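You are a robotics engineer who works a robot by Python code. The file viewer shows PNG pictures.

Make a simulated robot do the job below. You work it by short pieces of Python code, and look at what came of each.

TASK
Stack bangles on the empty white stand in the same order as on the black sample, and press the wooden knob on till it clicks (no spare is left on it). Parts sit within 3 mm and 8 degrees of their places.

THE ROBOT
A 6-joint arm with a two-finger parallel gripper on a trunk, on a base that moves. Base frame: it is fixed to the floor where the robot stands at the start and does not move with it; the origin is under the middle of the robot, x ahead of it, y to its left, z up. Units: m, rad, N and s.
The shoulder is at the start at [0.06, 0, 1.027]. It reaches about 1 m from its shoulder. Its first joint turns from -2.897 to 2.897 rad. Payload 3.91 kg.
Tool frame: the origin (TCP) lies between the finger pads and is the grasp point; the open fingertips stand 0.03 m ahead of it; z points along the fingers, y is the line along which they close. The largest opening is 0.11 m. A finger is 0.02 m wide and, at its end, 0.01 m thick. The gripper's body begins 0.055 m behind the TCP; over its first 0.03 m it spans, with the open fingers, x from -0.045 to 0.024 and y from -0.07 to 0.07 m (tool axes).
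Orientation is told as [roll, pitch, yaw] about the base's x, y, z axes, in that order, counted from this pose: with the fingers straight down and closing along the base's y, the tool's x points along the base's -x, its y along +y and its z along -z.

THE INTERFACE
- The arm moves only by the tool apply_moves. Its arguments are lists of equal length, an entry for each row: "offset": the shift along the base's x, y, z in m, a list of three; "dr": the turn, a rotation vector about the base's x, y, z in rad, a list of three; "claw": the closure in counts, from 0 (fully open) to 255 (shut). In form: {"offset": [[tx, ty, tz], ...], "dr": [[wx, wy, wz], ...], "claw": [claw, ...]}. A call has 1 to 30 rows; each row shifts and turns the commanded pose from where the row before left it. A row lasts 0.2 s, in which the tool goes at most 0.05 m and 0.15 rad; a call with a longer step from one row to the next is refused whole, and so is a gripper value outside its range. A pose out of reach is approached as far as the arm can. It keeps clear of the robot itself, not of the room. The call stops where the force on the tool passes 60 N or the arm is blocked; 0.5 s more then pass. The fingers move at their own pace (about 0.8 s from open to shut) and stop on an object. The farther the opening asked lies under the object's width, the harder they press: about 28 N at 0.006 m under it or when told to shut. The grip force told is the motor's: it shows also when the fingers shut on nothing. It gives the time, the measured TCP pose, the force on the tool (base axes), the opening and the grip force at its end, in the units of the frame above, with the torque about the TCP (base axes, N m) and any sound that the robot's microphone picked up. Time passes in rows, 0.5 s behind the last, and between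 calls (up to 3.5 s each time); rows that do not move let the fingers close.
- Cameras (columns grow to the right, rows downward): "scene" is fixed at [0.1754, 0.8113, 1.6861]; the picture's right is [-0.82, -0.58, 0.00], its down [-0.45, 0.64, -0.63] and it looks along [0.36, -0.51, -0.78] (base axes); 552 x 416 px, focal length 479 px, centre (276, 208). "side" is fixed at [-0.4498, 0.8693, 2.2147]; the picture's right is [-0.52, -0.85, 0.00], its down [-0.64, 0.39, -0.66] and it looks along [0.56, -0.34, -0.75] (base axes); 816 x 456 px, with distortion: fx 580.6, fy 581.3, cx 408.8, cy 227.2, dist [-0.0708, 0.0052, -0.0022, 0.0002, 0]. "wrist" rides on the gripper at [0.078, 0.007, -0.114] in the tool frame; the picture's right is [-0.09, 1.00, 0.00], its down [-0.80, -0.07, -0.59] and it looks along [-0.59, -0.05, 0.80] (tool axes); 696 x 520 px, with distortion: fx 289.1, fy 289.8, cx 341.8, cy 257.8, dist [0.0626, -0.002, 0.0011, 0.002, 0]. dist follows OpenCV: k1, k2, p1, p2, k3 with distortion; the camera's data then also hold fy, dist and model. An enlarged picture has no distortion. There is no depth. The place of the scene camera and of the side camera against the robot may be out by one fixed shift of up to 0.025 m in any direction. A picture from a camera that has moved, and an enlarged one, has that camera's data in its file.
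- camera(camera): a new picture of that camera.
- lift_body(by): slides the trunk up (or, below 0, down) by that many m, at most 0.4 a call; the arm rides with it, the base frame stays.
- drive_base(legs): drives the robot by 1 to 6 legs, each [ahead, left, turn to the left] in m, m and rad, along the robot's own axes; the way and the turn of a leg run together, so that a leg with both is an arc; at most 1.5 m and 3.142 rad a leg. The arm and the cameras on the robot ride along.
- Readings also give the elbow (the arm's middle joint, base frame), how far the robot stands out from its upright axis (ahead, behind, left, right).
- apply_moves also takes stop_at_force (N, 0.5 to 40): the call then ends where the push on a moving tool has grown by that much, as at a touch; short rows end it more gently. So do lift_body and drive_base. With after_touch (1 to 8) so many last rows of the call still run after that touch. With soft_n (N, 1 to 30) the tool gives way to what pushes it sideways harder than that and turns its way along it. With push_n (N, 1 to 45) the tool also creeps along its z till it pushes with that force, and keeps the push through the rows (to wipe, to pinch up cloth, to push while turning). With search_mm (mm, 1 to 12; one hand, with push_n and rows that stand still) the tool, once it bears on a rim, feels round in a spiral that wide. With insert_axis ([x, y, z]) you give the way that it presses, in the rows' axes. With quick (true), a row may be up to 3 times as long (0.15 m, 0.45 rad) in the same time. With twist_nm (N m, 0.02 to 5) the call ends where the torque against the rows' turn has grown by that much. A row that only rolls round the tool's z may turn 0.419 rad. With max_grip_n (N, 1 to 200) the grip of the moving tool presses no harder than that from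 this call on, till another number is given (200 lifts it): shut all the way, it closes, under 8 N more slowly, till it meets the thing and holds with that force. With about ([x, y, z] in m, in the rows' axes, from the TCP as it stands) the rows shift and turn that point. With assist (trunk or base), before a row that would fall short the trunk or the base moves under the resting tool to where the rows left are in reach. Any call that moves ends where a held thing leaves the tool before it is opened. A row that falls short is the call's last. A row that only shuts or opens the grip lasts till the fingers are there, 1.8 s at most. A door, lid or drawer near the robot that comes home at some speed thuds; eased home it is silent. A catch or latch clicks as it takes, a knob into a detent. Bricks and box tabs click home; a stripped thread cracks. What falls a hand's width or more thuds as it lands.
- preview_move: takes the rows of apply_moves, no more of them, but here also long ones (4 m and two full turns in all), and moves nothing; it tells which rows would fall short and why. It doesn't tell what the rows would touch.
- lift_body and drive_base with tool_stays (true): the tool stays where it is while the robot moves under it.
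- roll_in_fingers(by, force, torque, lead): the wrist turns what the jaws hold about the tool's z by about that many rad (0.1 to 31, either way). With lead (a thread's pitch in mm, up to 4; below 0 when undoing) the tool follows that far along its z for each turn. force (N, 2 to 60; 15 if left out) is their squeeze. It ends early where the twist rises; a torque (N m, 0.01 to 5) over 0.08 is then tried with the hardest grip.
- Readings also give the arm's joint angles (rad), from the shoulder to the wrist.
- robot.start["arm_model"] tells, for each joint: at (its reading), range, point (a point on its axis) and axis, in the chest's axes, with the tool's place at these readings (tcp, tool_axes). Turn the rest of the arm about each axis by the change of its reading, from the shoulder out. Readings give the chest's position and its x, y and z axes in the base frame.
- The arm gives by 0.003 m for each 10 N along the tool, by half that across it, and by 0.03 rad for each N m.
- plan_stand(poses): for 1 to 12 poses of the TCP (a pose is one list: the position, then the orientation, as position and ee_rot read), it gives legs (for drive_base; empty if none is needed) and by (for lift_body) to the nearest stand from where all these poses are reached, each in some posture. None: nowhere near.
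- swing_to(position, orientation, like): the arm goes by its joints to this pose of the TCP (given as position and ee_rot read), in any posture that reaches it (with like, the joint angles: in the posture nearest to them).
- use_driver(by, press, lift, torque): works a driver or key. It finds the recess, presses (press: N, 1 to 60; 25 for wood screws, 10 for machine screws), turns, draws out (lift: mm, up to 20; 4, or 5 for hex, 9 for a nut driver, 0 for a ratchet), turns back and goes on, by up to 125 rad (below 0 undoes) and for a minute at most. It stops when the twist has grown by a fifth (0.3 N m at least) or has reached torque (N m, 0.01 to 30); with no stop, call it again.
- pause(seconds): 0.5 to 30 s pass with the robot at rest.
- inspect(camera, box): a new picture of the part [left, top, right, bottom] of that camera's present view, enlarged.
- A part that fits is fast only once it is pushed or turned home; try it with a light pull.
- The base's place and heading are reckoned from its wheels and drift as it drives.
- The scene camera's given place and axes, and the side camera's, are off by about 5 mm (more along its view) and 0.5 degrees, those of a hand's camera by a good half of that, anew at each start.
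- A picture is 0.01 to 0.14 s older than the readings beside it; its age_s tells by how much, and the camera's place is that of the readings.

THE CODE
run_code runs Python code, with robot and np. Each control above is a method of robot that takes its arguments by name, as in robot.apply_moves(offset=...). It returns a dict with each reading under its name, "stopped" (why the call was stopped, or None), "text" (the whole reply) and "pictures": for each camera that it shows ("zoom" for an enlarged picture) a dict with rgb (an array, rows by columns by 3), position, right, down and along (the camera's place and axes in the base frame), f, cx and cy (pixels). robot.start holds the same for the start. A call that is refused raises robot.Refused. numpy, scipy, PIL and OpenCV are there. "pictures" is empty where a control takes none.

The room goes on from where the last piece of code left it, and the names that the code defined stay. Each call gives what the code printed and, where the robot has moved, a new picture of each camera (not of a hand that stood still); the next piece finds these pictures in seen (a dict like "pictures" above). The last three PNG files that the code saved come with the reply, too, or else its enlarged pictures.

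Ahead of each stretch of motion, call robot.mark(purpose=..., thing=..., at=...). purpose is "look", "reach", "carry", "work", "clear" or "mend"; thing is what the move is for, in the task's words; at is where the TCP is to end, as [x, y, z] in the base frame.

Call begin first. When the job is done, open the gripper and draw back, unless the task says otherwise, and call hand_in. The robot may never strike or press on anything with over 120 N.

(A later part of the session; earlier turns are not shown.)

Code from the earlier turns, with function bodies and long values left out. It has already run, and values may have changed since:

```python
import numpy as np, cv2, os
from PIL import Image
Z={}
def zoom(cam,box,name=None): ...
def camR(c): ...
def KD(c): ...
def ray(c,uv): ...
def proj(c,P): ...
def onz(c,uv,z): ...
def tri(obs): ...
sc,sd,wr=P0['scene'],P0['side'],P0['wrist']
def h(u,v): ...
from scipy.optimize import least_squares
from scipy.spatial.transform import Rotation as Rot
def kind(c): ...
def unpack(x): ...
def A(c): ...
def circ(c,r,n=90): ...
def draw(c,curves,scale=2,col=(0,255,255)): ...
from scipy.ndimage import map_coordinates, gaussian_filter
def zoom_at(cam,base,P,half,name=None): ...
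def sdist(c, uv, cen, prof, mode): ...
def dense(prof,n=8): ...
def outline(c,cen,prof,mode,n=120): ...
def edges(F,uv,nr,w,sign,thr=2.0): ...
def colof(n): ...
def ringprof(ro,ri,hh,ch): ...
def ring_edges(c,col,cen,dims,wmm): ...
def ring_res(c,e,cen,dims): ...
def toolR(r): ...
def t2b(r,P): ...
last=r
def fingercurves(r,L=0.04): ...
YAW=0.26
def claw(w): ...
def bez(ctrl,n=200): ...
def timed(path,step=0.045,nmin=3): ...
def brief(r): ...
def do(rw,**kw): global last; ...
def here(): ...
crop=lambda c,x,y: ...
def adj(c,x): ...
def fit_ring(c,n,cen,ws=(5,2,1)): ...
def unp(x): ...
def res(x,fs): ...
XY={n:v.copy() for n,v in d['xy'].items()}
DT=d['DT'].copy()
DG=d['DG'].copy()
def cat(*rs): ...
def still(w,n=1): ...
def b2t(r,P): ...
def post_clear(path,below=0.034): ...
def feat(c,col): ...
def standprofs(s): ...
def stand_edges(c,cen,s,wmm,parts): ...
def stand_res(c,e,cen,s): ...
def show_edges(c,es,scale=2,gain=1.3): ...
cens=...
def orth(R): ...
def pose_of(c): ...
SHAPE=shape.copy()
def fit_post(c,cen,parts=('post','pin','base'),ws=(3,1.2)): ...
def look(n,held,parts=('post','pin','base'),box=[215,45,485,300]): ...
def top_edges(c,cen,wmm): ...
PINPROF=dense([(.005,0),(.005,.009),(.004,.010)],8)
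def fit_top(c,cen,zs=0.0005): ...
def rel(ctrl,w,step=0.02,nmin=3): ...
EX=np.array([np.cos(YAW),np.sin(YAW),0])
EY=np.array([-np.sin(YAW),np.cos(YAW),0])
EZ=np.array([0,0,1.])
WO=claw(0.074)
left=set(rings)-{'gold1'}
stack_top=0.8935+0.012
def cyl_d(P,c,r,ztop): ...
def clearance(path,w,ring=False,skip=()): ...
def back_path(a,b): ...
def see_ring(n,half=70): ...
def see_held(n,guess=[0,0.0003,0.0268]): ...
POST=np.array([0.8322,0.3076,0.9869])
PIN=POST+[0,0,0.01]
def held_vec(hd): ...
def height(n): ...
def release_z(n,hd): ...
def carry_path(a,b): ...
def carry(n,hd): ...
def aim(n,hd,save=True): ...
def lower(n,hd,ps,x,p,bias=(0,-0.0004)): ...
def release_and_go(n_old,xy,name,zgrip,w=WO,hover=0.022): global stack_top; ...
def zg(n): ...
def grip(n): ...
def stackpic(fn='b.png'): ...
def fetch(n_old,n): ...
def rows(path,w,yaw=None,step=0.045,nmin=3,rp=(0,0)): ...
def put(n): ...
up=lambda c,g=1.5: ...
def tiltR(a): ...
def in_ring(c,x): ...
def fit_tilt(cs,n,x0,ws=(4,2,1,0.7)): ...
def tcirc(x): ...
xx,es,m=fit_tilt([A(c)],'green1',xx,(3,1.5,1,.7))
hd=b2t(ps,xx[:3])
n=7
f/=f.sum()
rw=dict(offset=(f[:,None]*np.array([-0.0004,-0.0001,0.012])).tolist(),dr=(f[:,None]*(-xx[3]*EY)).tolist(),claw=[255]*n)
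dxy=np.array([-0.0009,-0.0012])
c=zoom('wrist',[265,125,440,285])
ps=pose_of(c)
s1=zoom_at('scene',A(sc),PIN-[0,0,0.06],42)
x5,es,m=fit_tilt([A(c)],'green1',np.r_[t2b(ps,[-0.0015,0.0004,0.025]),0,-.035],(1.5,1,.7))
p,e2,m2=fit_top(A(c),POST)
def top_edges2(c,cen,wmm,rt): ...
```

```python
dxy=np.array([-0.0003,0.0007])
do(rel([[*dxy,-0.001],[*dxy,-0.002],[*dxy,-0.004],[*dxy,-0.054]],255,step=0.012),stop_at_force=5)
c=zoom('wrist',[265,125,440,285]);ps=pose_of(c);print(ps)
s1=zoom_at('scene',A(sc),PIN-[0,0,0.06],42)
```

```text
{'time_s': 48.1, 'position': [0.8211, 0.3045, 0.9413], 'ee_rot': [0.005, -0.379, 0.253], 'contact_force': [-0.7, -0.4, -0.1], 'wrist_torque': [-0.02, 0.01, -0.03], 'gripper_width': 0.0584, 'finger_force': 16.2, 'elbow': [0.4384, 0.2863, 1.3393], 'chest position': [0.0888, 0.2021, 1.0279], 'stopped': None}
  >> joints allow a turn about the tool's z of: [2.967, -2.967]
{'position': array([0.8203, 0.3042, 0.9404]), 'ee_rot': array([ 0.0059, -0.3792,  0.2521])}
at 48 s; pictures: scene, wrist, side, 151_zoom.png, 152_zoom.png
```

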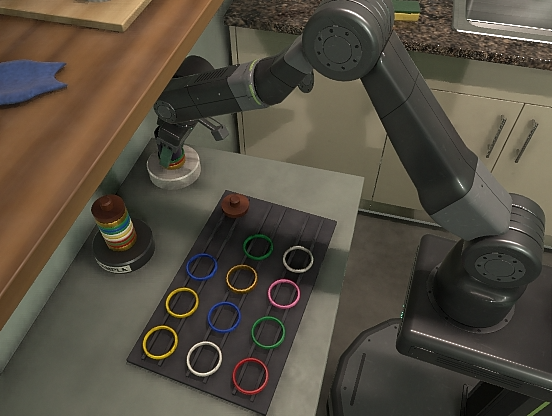

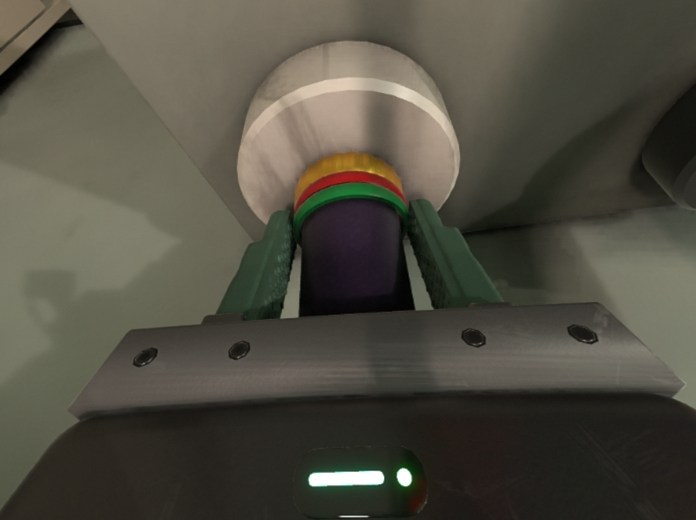

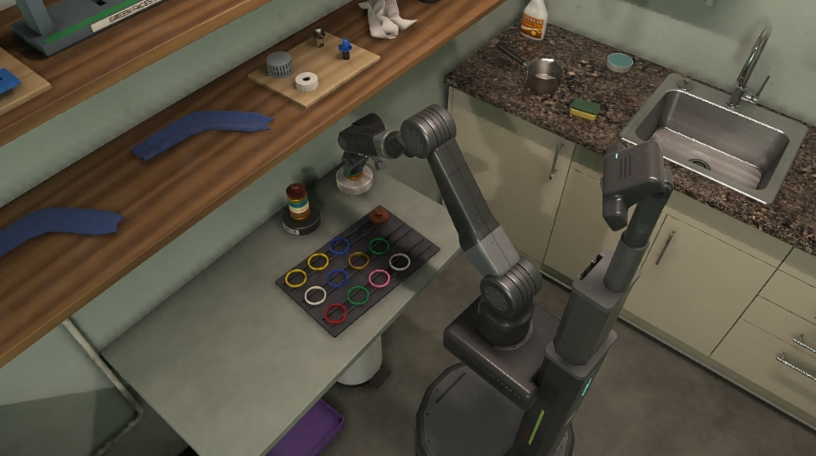

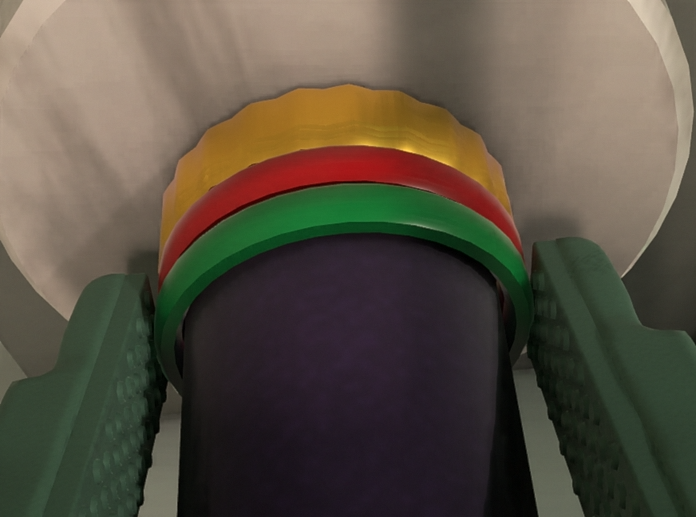

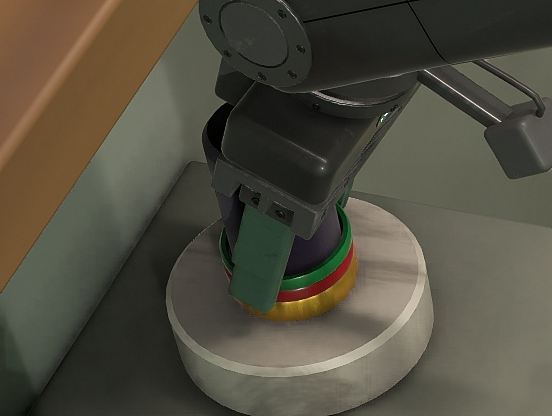

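```python
stack_top+=0.006
goal=np.r_[XY['red2'],0.9312];a=here()
path=bez([a,a+0.035*EZ-0.015*EX,a-0.09*EX+0.045*EZ,np.r_[(a-0.2*EX+0.03*EY)[:2],0.995],np.r_[goal[:2],1.0],goal+0.04*EZ,goal])
rw=rows(path,WO,step=0.044);off=np.array(rw['offset']);s_=np.cumsum(np.linalg.norm(off,axis=1))
f=np.linalg.norm(off,axis=1)*((s_>0.085)&(s_<s_[-1]-0.03));f/=f.sum()
dR=(Rot.from_euler('xyz',[0,0,YAW])*Rot.from_euler('xyz',[0.005,-0.379,0.254]).inv()).as_rotvec()
rw['dr']=(f[:,None]*dR).tolist();print(np.round(f,2),clearance(path[20:],0.074))
assert 'every row' in robot.preview_move(**rw)['text']
robot.mark(purpose='clear',thing='green bangle',at=here().tolist())
do(still(WO,1))
robot.mark(purpose='reach',thing='red bangle',at=[*XY['red2'],0.9092])
do(rw);stackpic()
def zg(n): return 0.9105 if 'gold' in n else 0.9087
hd=grip('red2')
```

```text
[0.   0.   0.   0.09 0.09 0.09 0.09 0.09 0.09 0.09 0.09 0.09 0.09 0.09
 0.   0.  ] {'post': 16.0, 'pin': 17.2, 'stack': 15.3, 'foot': 35.1, 'sample': 104.8, 'knob': 51.0, 'rings': 16.5}
{'time_s': 48.6, 'position': [0.8206, 0.3049, 0.9414], 'ee_rot': [0.005, -0.379, 0.253], 'contact_force': [0.5, 0.2, -1.1], 'wrist_torque': [0.01, -0.02, 0.01], 'gripper_width': 0.0744, 'finger_force': 0.0, 'elbow': [0.4384, 0.2863, 1.3393], 'chest position': [0.0888, 0.2021, 1.0279], 'stopped': None}
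  >> mean force: [0.14, 0.12, 0.08]
  >> joints allow a turn about the tool's z of: [2.967, -2.967]
{'time_s': 52.9, 'position': [0.3923, 0.599, 0.9334], 'ee_rot': [0.002, 0.0, 0.263], 'contact_force': [-0.1, -0.4, 0.4], 'wrist_torque': [0.05, 0.01, -0.02], 'gripper_width': 0.0744, 'finger_force': 0.0, 'elbow': [0.2311, 0.4016, 1.4063], 'chest position': [0.0872, 0.2032, 1.0268], 'stopped': None}
  >> joints allow a turn about the tool's z of: [2.094, -3.84]
red2 seen [389.5 598.9 881.5] vs map [-1.9  0.8 -0.7] 0.09 tcp [391.5 598.7 932.2]
{'time_s': 56.0, 'position': [0.3908, 0.5978, 0.9073], 'ee_rot': [-0.004, -0.003, 0.261], 'contact_force': [0.5, -0.2, 0.0], 'wrist_torque': [-0.05, -0.01, -0.03], 'gripper_width': 0.0589, 'finger_force': 16.0, 'elbow': [0.237, 0.4184, 1.3975], 'chest position': [0.0872, 0.2032, 1.0268], 'stopped': None}
  >> joints allow a turn about the tool's z of: [2.094, -3.84]
red2 held [-0.9  0.4 25.4] 0.09 118 120 tcp [389.9 598.2 908. ]
at 56 s; pictures: scene, wrist, side, b.png
```

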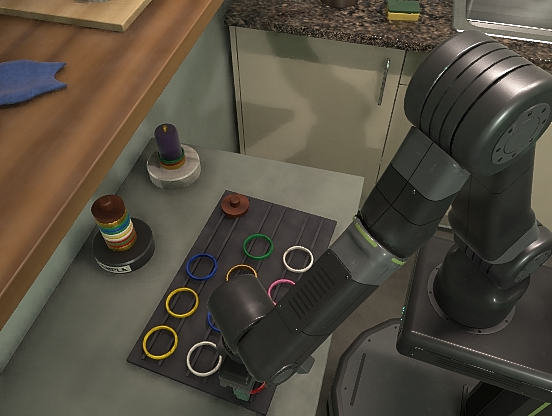

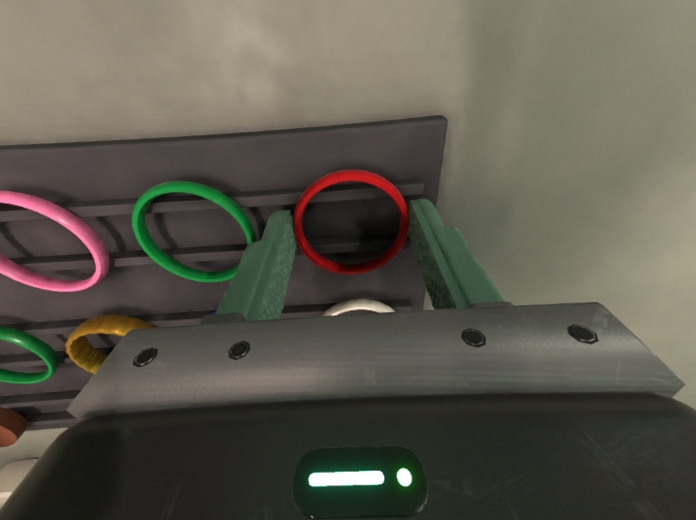

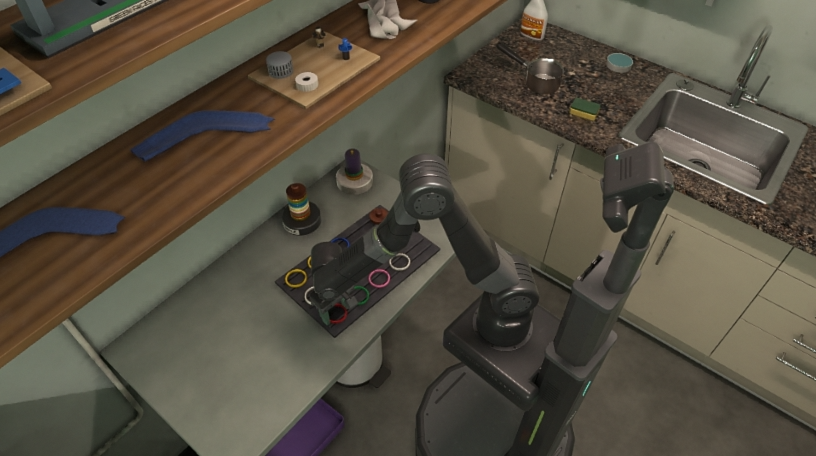

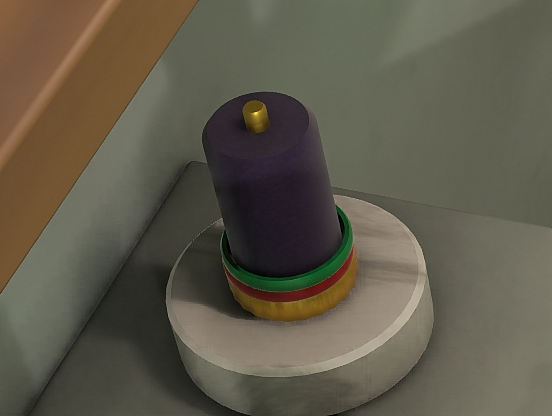

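```python
POST=np.array([0.8314,0.3072,0.9869]);PIN=POST+[0,0,0.01]
def carry(n,hd,ps):
    goal=np.r_[(POST-held_vec(hd))[:2],PIN[2]+0.007+hd[2]+height(n)/2]
    a=(here()+ps['position'])/2
    path=carry_path(a,goal);pc=post_clear(path,max(0.03,hd[2]+height(n)/2));print('over pin',round(pc,4),clearance(path,0.059,True,skip=(n,)))
    assert pc>0.004
    rw=cat(rows(path,255,step=0.042),dict(offset=[[0,0,-v] for v in(.006,.005,.004,.002)],dr=[[0,0,0]]*4,claw=[255]*4))
    assert 'every row' in robot.preview_move(**rw)['text']
    robot.mark(purpose='carry',thing=colof(n)+' bangle',at=[*goal[:2],release_z(n,hd)])
    do(rw);left.discard(n);assert not last['stopped']
def now(): return pose_of(robot.camera(camera='wrist')['pictures']['wrist'])
carry('red2',hd,now())
hd,ps,x,p,m=aim('red2',hd)
```

```text
over pin 0.0054 {'post': 12.0, 'pin': 8.8, 'stack': 80.8, 'foot': 104.3, 'sample': 83.7, 'knob': 106.7, 'rings': 11.7}
{'time_s': 61.1, 'position': [0.8303, 0.3077, 1.0139], 'ee_rot': [0.0, -0.002, 0.261], 'contact_force': [-0.1, 0.1, -0.8], 'wrist_torque': [0.03, 0.04, -0.04], 'gripper_width': 0.0589, 'finger_force': 15.9, 'elbow': [0.4666, 0.2911, 1.3042], 'chest position': [0.0875, 0.2025, 1.0262], 'stopped': None}
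  >> joints allow a turn about the tool's z of: [2.967, -2.967]
red2 held [-1.   0.4 25.6] 0.1 119 118 tcp [ 829.   307.  1014.9]
post [830.9 306.9 988.1] post-ring [ 1.  -0.8 -1.3] 0.08 100 60
at 61 s; pictures: scene, wrist, side, a.png
```

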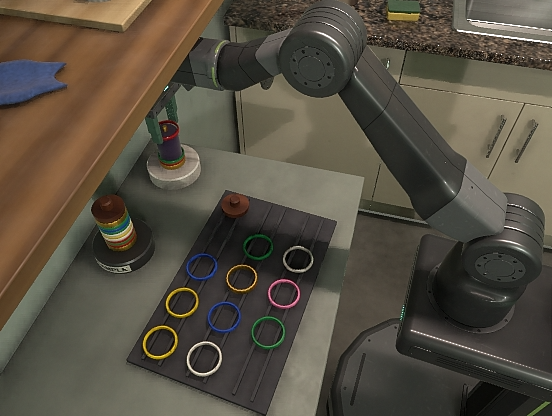

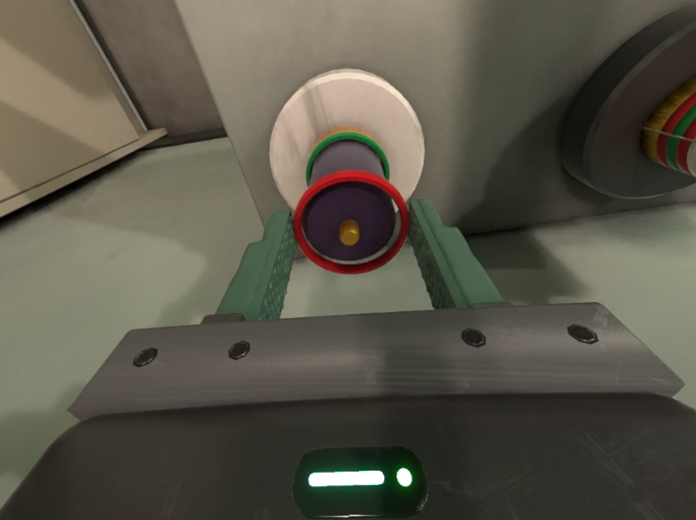

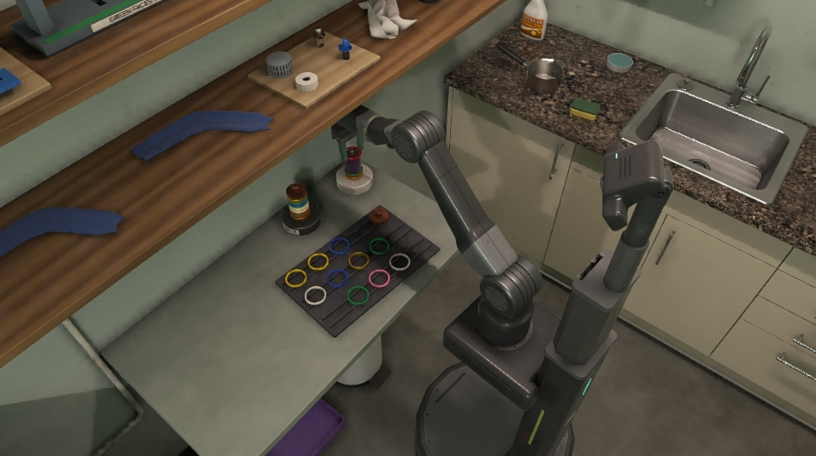

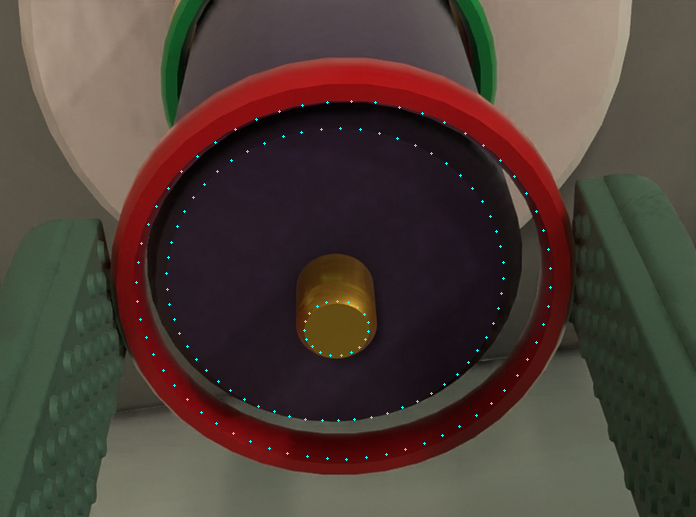

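```python
def lower(n,hd,ps,x,p,bias=(-0.0003,0)):
    dxy=(p-x)[:2]+np.array(bias);assert np.linalg.norm(dxy)<0.004
    zc=POST[2]+(x[2]-p[2])+hd[2];dz=release_z(n,hd)-zc
    first=[[*(dxy*0.7),-0.001],[*(dxy*0.3),-0.002],[0,0,-0.003]];rest=dz+0.006
    k=max(1,int(np.ceil(-rest/0.005)));off=first+[[0,0,rest/k]]*k
    do(dict(offset=off,dr=[[0,0,0]]*len(off),claw=[255]*len(off)),stop_at_force=5)
def put(n):
    lower(n,hd,ps,x,p)
    c=zoom('wrist',[275,135,430,265]);q=pose_of(c);Image.fromarray(c['rgb']).save('c.png')
    cen=t2b(q,hd);d_=DG if 'gold' in n else DT
    e=ring_edges(A(c),colof(n),cen,d_,1.5);ri=np.abs(sdist(A(c),e[1],cen,ringprof(*d_)[1],'in')) if len(e[1]) else np.array([1.]);print('bore edge points still in place',(ri<0.0006).sum())
    assert not last['stopped'] and np.linalg.norm(last['contact_force'])<4 and 0.056<last['gripper_width']<0.062 and (ri<0.0006).sum()>30
put('red2')
```

```text
{'time_s': 64.5, 'position': [0.831, 0.3077, 0.9516], 'ee_rot': [0.0, -0.002, 0.261], 'contact_force': [0.0, -0.5, 0.5], 'wrist_torque': [-0.01, -0.04, 0.02], 'gripper_width': 0.0589, 'finger_force': 15.8, 'elbow': [0.4819, 0.2955, 1.2877], 'chest position': [0.0876, 0.2025, 1.0262], 'stopped': None}
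  >> joints allow a turn about the tool's z of: [2.967, -2.967]
bore edge points still in place 54
at 65 s; pictures: scene, wrist, side, c.png
```

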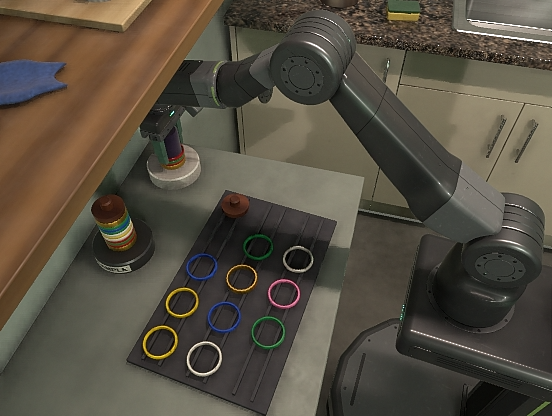

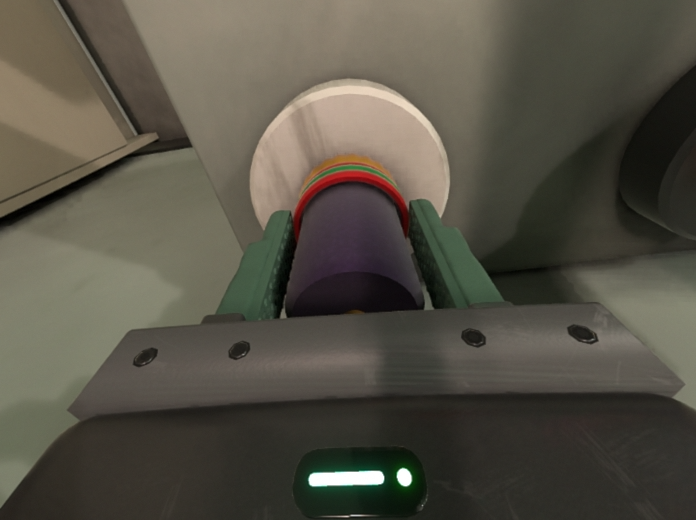

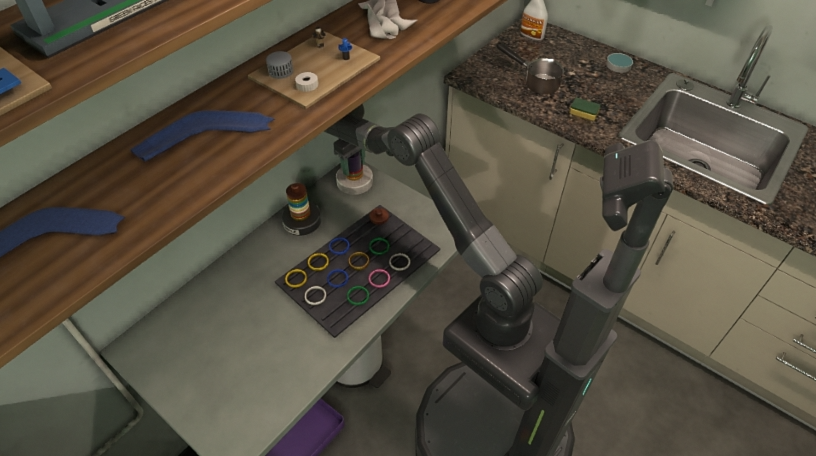

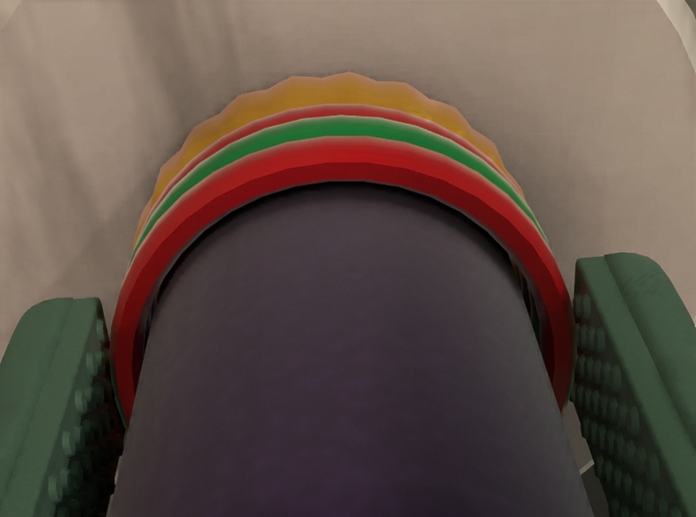

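```python
def fetch(n_old,n):
    global hd_grip
    release_and_go(n_old,XY[n],colof(n)+' bangle',zg(n),hover=0.026 if 'gold' in n else 0.022)
    hd=grip(n);hd_grip=hd;carry(n,hd,now());stackpic();return aim(n,hd)
def zg(n): return 0.9105 if 'gold' in n else 0.909
hd,ps,x,p,m=fetch('red2','white1')
```

```text
{'post': 11.3, 'pin': 9.7, 'stack': 5.4, 'foot': 27.6, 'sample': 123.1, 'knob': 48.8, 'rings': 16.3}
{'time_s': 65.3, 'position': [0.8295, 0.3062, 0.9501], 'ee_rot': [0.0, 0.0, 0.261], 'contact_force': [0.2, 0.6, -0.3], 'wrist_torque': [-0.02, 0.01, 0.02], 'gripper_width': 0.0736, 'finger_force': 0.1, 'elbow': [0.4819, 0.2955, 1.2877], 'chest position': [0.0876, 0.2024, 1.0262], 'stopped': None}
  >> mean force: [-0.03, -0.22, 0.35]
  >> joints allow a turn about the tool's z of: [2.967, -2.967]
{'time_s': 69.0, 'position': [0.4528, 0.3578, 0.9277], 'ee_rot': [0.0, 0.0, 0.261], 'contact_force': [0.6, 0.2, -0.2], 'wrist_torque': [0.01, 0.0, -0.01], 'gripper_width': 0.0736, 'finger_force': 0.1, 'elbow': [0.253, 0.2959, 1.4407], 'chest position': [0.0876, 0.2022, 1.0267], 'stopped': None}
  >> joints allow a turn about the tool's z of: [2.618, -3.316]
white1 seen [452.  360.8 882.4] vs map [-0.6 -0.1  0.1] 0.07 tcp [452.8 358.1 927.9]
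{'time_s': 72.0, 'position': [0.4529, 0.3635, 0.9102], 'ee_rot': [-0.002, 0.002, 0.263], 'contact_force': [-0.3, -0.5, 1.4], 'wrist_torque': [-0.01, -0.02, 0.04], 'gripper_width': 0.0588, 'finger_force': 15.6, 'elbow': [0.2709, 0.3075, 1.4331], 'chest position': [0.0875, 0.2023, 1.0267], 'stopped': None}
  >> joints allow a turn about the tool's z of: [2.618, -3.316]
white1 held [ 0.1  0.5 28.4] 0.07 119 118 tcp [451.9 361.  910.5]
over pin 0.007 {'post': 15.1, 'pin': 13.0, 'stack': 77.8, 'foot': 107.3, 'sample': 129.7, 'knob': 77.4, 'rings': 10.7}
{'time_s': 76.2, 'position': [0.8333, 0.3062, 1.0184], 'ee_rot': [-0.002, 0.002, 0.263], 'contact_force': [0.3, 0.0, -0.6], 'wrist_torque': [0.01, -0.01, 0.0], 'gripper_width': 0.0588, 'finger_force': 15.4, 'elbow': [0.472, 0.2925, 1.3028], 'chest position': [0.0887, 0.203, 1.0264], 'stopped': None}
  >> joints allow a turn about the tool's z of: [2.967, -2.967]
white1 held [ 0.1  0.5 28.4] 0.07 107 94 tcp [ 831.8  305.5 1018.7]
post [831.3 307.2 987.1] post-ring [-0.2  1.3 -3.2] 0.05 96 60
at 76 s; pictures: scene, wrist, side, b.png, a.png
```

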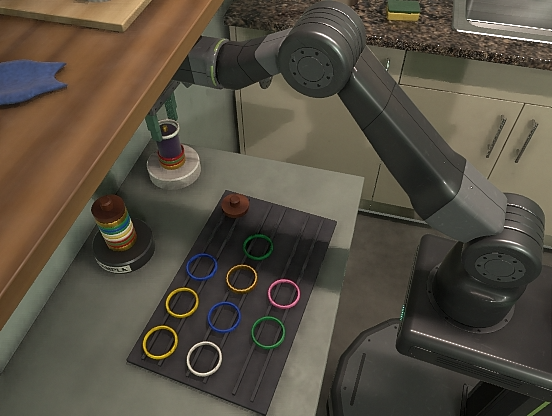

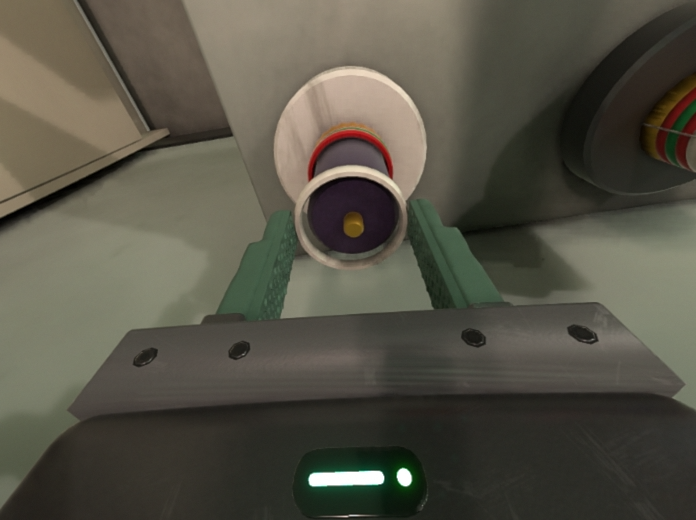

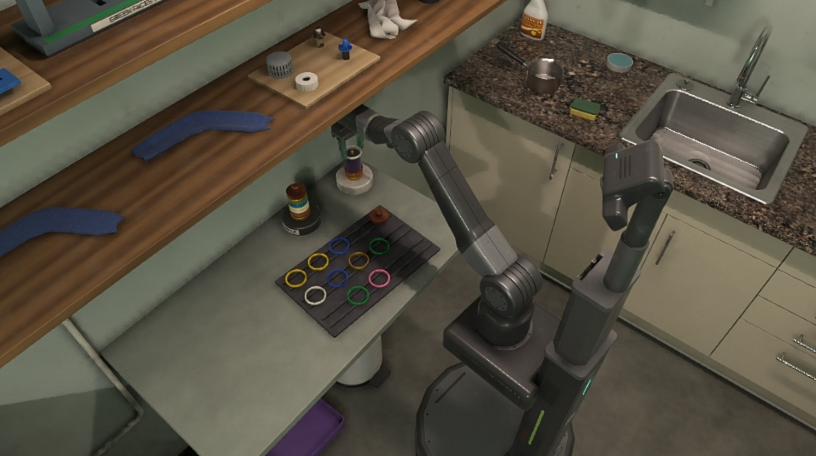

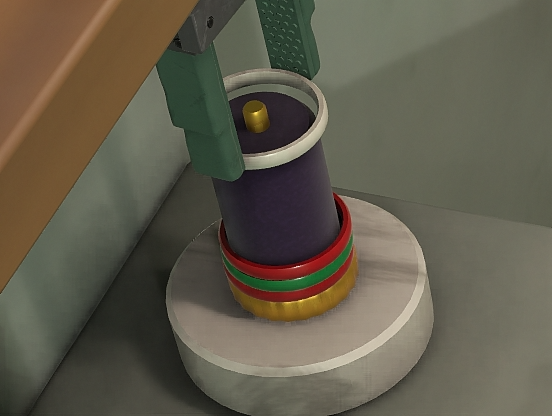

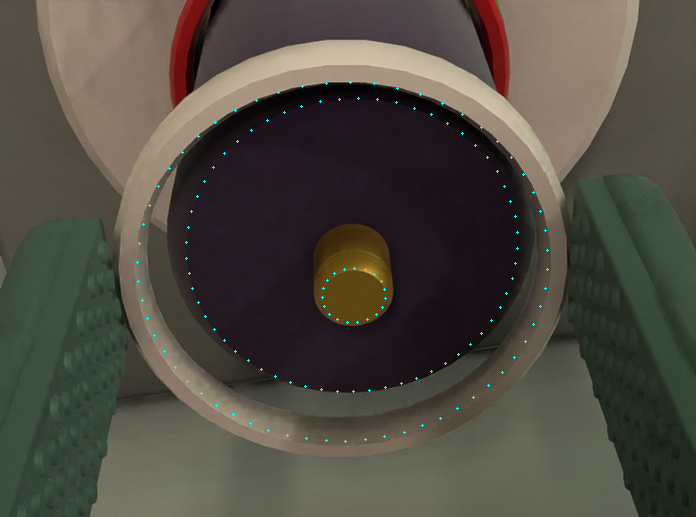

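```python
s1=zoom_at('scene',A(sc),PIN-[0,0,0.06],36)
c0=cens[0];zb=c0[2]-SHAPE[2]
cur=[circ([c0[0],c0[1],zb+z],0.0293,80) for z in(0,.012,.018,.024,.030)]
Image.fromarray(draw(A(s1),cur,2)).save('a.png')
SM=A(Z['sample_scene']);q=onz(SM,[(182,67)],1.0125)[0];print(q)
cur=[circ([q[0],q[1],zb+z],0.0293,80) for z in(0,.012,.066,.078)]+[circ([q[0],q[1],z],r,60) for r,z in((.008,1.0125),(.011,1.0095),(.011,0.997),(.029,0.997),(.029,0.987))]
Image.fromarray(draw(SM,cur,2)).save('b.png')
```

```text
[0.7669 0.528  1.0125]
at 76 s; pictures: a.png, b.png
```

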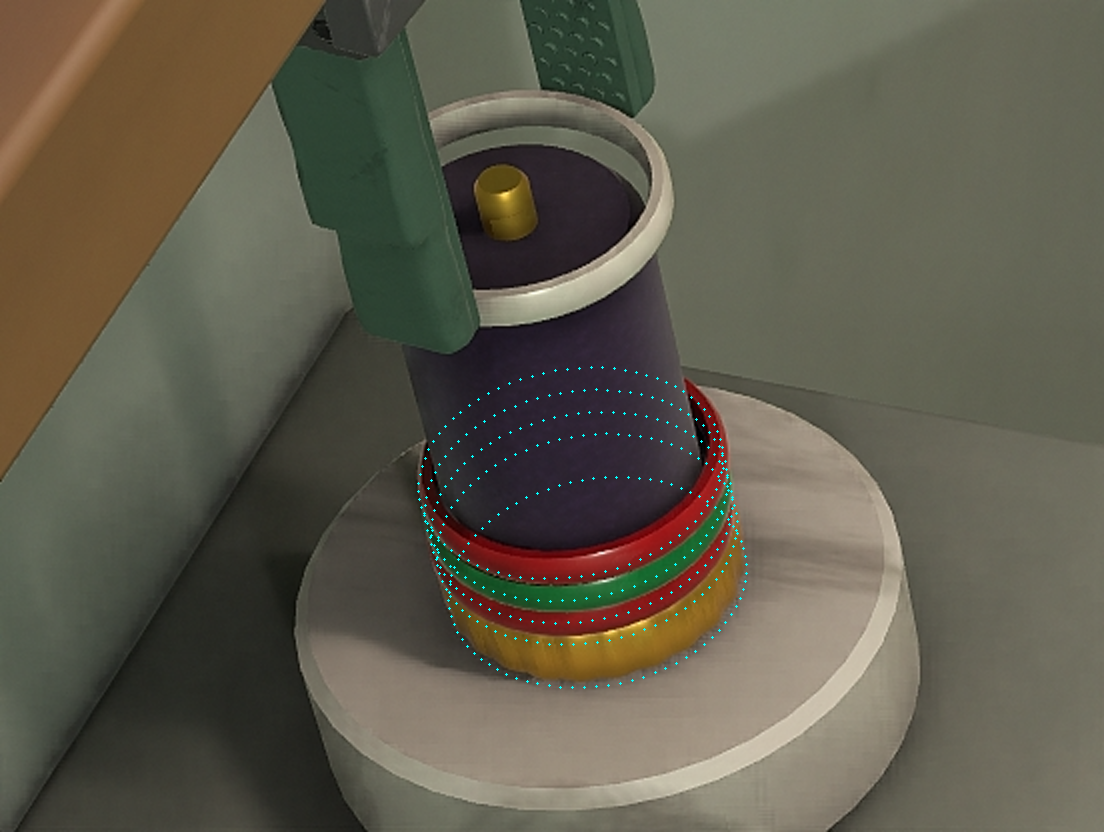

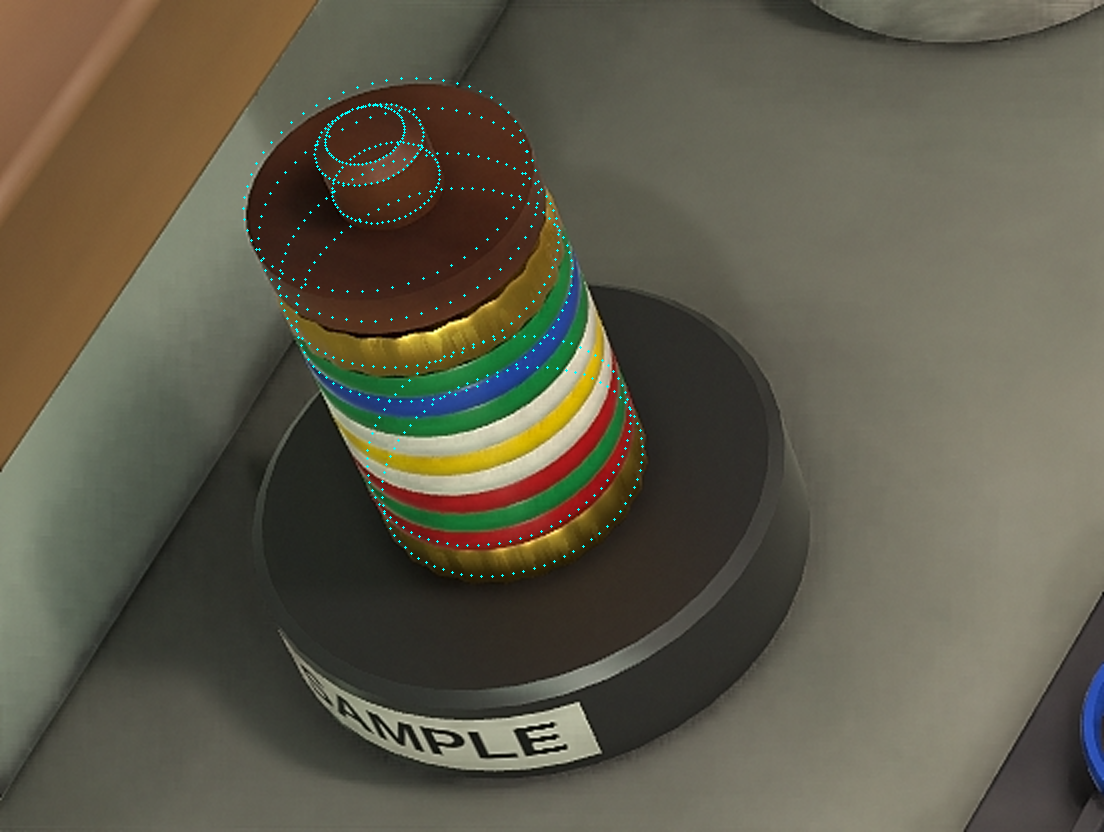

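```python
def height(n): return 0.012 if 'gold' in n else 0.007
stack_top=0.8938+0.012+0.021
def release_z(n,hd): return max(0.9455,stack_top+0.0015+max(0.03,hd[2]+height(n)/2))
def lower(n,hd,ps,x,p,bias=(-0.0003,0)):
    dxy=(p-x)[:2]*[1,0.75]+np.array(bias);assert np.linalg.norm(dxy)<0.004
    zc=POST[2]+(x[2]-p[2])+hd[2];dz=release_z(n,hd)-zc
    first=[[*(dxy*0.7),-0.001],[*(dxy*0.3),-0.002],[0,0,-0.003]];rest=dz+0.006
    k=max(1,int(np.ceil(-rest/0.0049)));off=first+[[0,0,rest/k]]*k
    do(dict(offset=off,dr=[[0,0,0]]*len(off),claw=[255]*len(off)),stop_at_force=5)
def grip(n):
    x,ps=see_ring(n);assert np.linalg.norm(x[:2]-XY[n])<0.005
    nominal=np.array([0,0,-(0.026 if 'gold' in n else 0.022)])
    dv=np.r_[x[:2]-ps['position'][:2],x[2]+0.0262-ps['position'][2]]
    dv=nominal+(dv-nominal)*[0.9,0.7,0.7]
    do(cat(rel([dv*[1,1,.3],dv],WO,step=0.012),still(255,1)))
    assert 0.056<last['gripper_width']<0.062
    hd,ps,c,x,m=see_held(n);assert m<0.4 and hd[2]<0.0287
    return hd
put('white1')
hd,ps,x,p,m=fetch('white1','yellow1')
```

```text
{'time_s': 79.5, 'position': [0.8311, 0.307, 0.9616], 'ee_rot': [-0.002, 0.002, 0.265], 'contact_force': [0.3, 0.2, 1.6], 'wrist_torque': [0.0, 0.0, 0.02], 'gripper_width': 0.0588, 'finger_force': 15.9, 'elbow': [0.4813, 0.2964, 1.2869], 'chest position': [0.0886, 0.203, 1.0264], 'stopped': None}
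  >> joints allow a turn about the tool's z of: [2.967, -2.967]
bore edge points still in place 50
{'post': 11.9, 'pin': 19.7, 'stack': 5.9, 'foot': 37.6, 'sample': 73.3, 'knob': 54.2, 'rings': 16.3}
{'time_s': 80.4, 'position': [0.8307, 0.3072, 0.9614], 'ee_rot': [0.0, 0.004, 0.265], 'contact_force': [0.5, 0.2, -0.3], 'wrist_torque': [-0.02, -0.01, 0.0], 'gripper_width': 0.0745, 'finger_force': 0.1, 'elbow': [0.4813, 0.2964, 1.2869], 'chest position': [0.0887, 0.2031, 1.0264], 'stopped': None}
  >> mean force: [0.0, 0.16, 0.3]
  >> joints allow a turn about the tool's z of: [2.967, -2.967]
{'time_s': 84.1, 'position': [0.5761, 0.5631, 0.9295], 'ee_rot': [-0.002, 0.0, 0.263], 'contact_force': [-0.6, 0.4, -0.7], 'wrist_torque': [-0.02, -0.02, 0.03], 'gripper_width': 0.0745, 'finger_force': 0.0, 'elbow': [0.3331, 0.4107, 1.3667], 'chest position': [0.0873, 0.2039, 1.0253], 'stopped': None}
  >> joints allow a turn about the tool's z of: [2.443, -3.491]
yellow1 seen [575.4 562.5 882.5] vs map [-0.4  0.8  0.2] 0.08 tcp [575.3 564.4 929.8]
{'time_s': 87.3, 'position': [0.5771, 0.5601, 0.9089], 'ee_rot': [-0.005, 0.005, 0.263], 'contact_force': [0.2, -0.6, 1.6], 'wrist_torque': [-0.01, -0.01, -0.02], 'gripper_width': 0.0588, 'finger_force': 16.6, 'elbow': [0.3421, 0.4141, 1.3568], 'chest position': [0.0874, 0.2039, 1.0253], 'stopped': None}
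  >> joints allow a turn about the tool's z of: [2.443, -3.491]
yellow1 held [-0.3  0.4 26.6] 0.08 119 120 tcp [576.  560.4 908.7]
over pin 0.007 {'post': 13.8, 'pin': 11.8, 'stack': 66.2, 'foot': 106.0, 'sample': 49.9, 'knob': 116.6, 'rings': 10.4}
{'time_s': 91.2, 'position': [0.8318, 0.307, 1.0173], 'ee_rot': [-0.003, 0.005, 0.263], 'contact_force': [0.1, -1.3, 1.1], 'wrist_torque': [0.03, 0.0, -0.01], 'gripper_width': 0.0588, 'finger_force': 16.0, 'elbow': [0.471, 0.2936, 1.3012], 'chest position': [0.088, 0.2033, 1.0269], 'stopped': None}
  >> joints allow a turn about the tool's z of: [2.967, -2.967]
yellow1 held [-0.2  0.4 26.5] 0.08 118 118 tcp [ 829.7  306.2 1015.4]
post [830.5 307.  986.5] post-ring [ 0.7  0.5 -2.3] 0.05 100 60
at 91 s; pictures: scene, wrist, side, c.png, b.png, a.png
```

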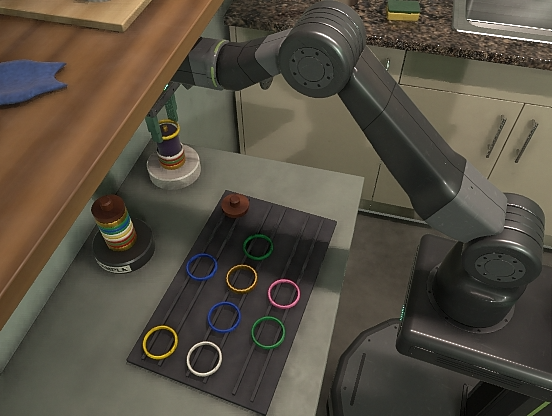

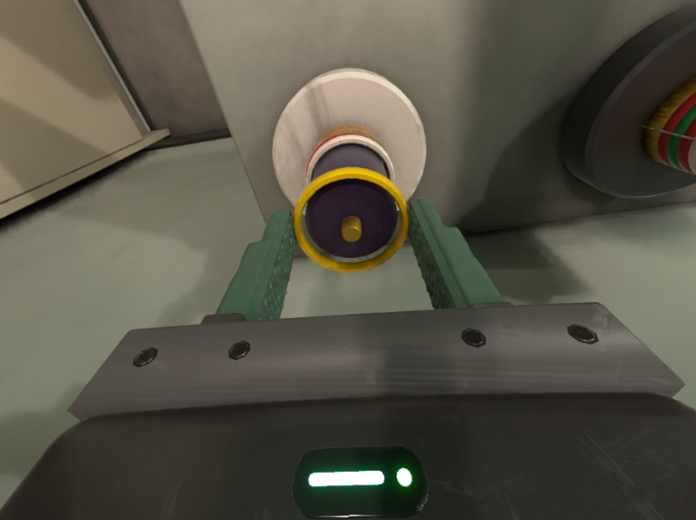

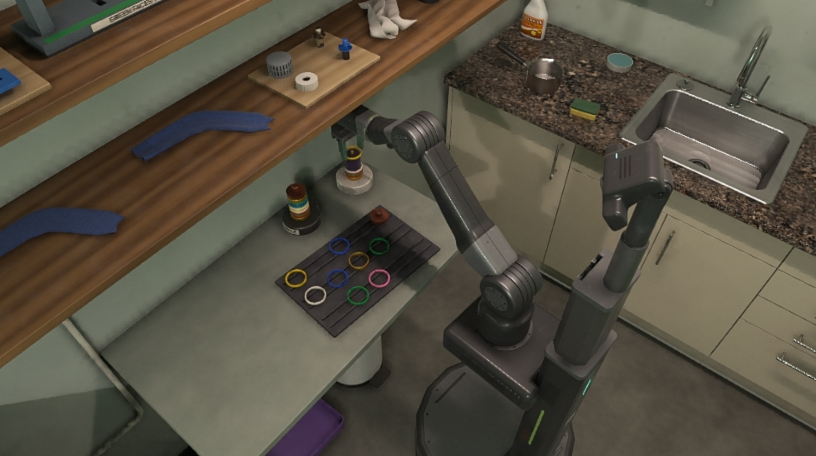

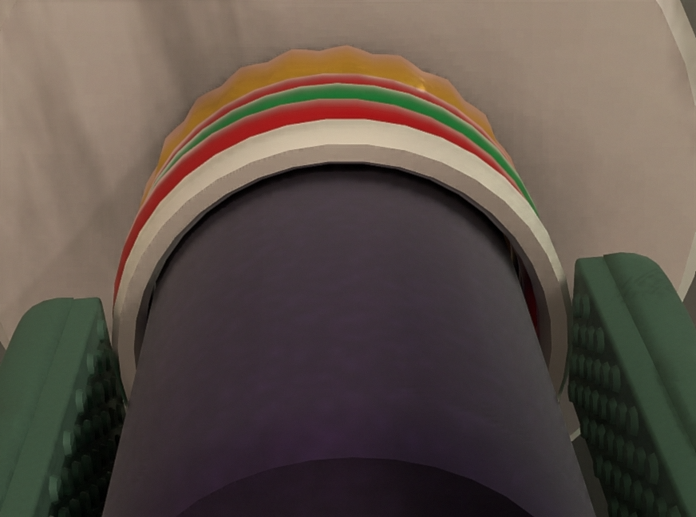

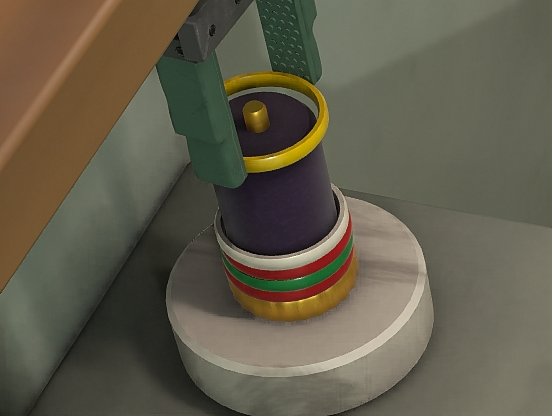

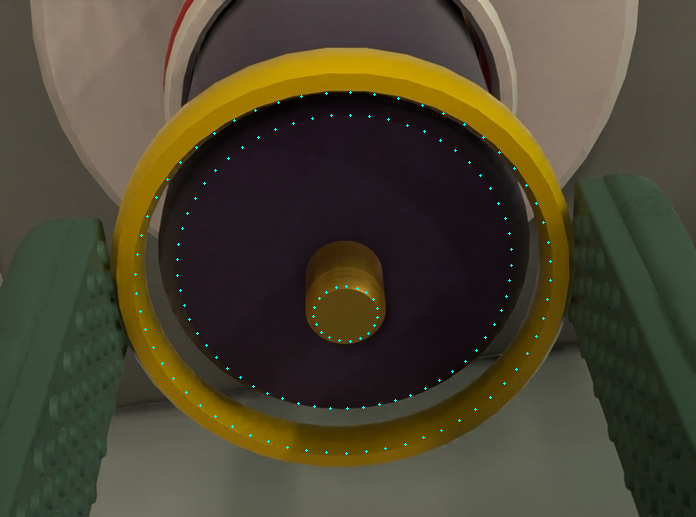

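```python
put('yellow1')
hd,ps,x,p,m=fetch('yellow1','white2')
```

```text
{'time_s': 94.7, 'position': [0.8308, 0.3075, 0.9677], 'ee_rot': [-0.005, -0.001, 0.265], 'contact_force': [3.9, 0.4, -0.7], 'wrist_torque': [0.01, -0.13, 0.02], 'gripper_width': 0.0588, 'finger_force': 15.9, 'elbow': [0.4779, 0.2942, 1.2939], 'chest position': [0.0883, 0.2034, 1.0269], 'stopped': None}
  >> joints allow a turn about the tool's z of: [2.967, -2.967]
bore edge points still in place 52
{'post': 11.2, 'pin': 25.8, 'stack': 5.6, 'foot': 43.7, 'sample': 86.9, 'knob': 59.2, 'rings': 16.3}
{'time_s': 95.9, 'position': [0.8305, 0.3075, 0.9679], 'ee_rot': [-0.006, 0.002, 0.261], 'contact_force': [-0.3, -0.2, -0.4], 'wrist_torque': [-0.01, -0.02, 0.0], 'gripper_width': 0.0746, 'finger_force': 0.1, 'elbow': [0.4793, 0.2976, 1.2909], 'chest position': [0.088, 0.2033, 1.0269], 'stopped': None}
  >> mean force: [0.89, -0.02, -0.23]
  >> joints allow a turn about the tool's z of: [2.967, -2.967]
{'time_s': 100.3, 'position': [0.4716, 0.6206, 0.9276], 'ee_rot': [-0.002, -0.002, 0.262], 'contact_force': [-0.3, 0.9, -0.1], 'wrist_torque': [-0.01, 0.02, -0.02], 'gripper_width': 0.0746, 'finger_force': 0.1, 'elbow': [0.2754, 0.4283, 1.3805], 'chest position': [0.0873, 0.2037, 1.026], 'stopped': None}
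  >> joints allow a turn about the tool's z of: [2.269, -3.665]
white2 seen [473.  618.8 882.2] vs map [-0.3 -0.5 -0. ] 0.07 tcp [471.4 618.4 928.3]
{'time_s': 103.3, 'position': [0.4752, 0.6197, 0.9094], 'ee_rot': [-0.004, 0.0, 0.262], 'contact_force': [0.6, -0.1, 2.0], 'wrist_torque': [-0.11, -0.05, 0.03], 'gripper_width': 0.059, 'finger_force': 16.7, 'elbow': [0.284, 0.4352, 1.3739], 'chest position': [0.0873, 0.2036, 1.026], 'stopped': None}
  >> joints allow a turn about the tool's z of: [2.269, -3.665]
white2 held [ 1.5  0.4 27.2] 0.06 119 119 tcp [475.  619.7 909.3]
over pin 0.007 {'post': 14.1, 'pin': 11.6, 'stack': 59.8, 'foot': 106.6, 'sample': 60.9, 'knob': 117.8, 'rings': 11.7}
{'time_s': 107.9, 'position': [0.8313, 0.3073, 1.0193], 'ee_rot': [-0.002, 0.0, 0.262], 'contact_force': [-0.5, -0.7, -0.2], 'wrist_torque': [-0.01, 0.01, 0.01], 'gripper_width': 0.059, 'finger_force': 16.9, 'elbow': [0.4692, 0.2895, 1.3028], 'chest position': [0.0885, 0.2026, 1.027], 'stopped': None}
  >> joints allow a turn about the tool's z of: [2.967, -2.967]
white2 held [ 1.5  0.4 27.1] 0.08 111 98 tcp [ 831.5  306.8 1018.1]
post [832.4 307.  986.8] post-ring [ 2.4  0.2 -4.2] 0.03 99 60
at 108 s; pictures: scene, wrist, side, c.png, b.png, a.png
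```

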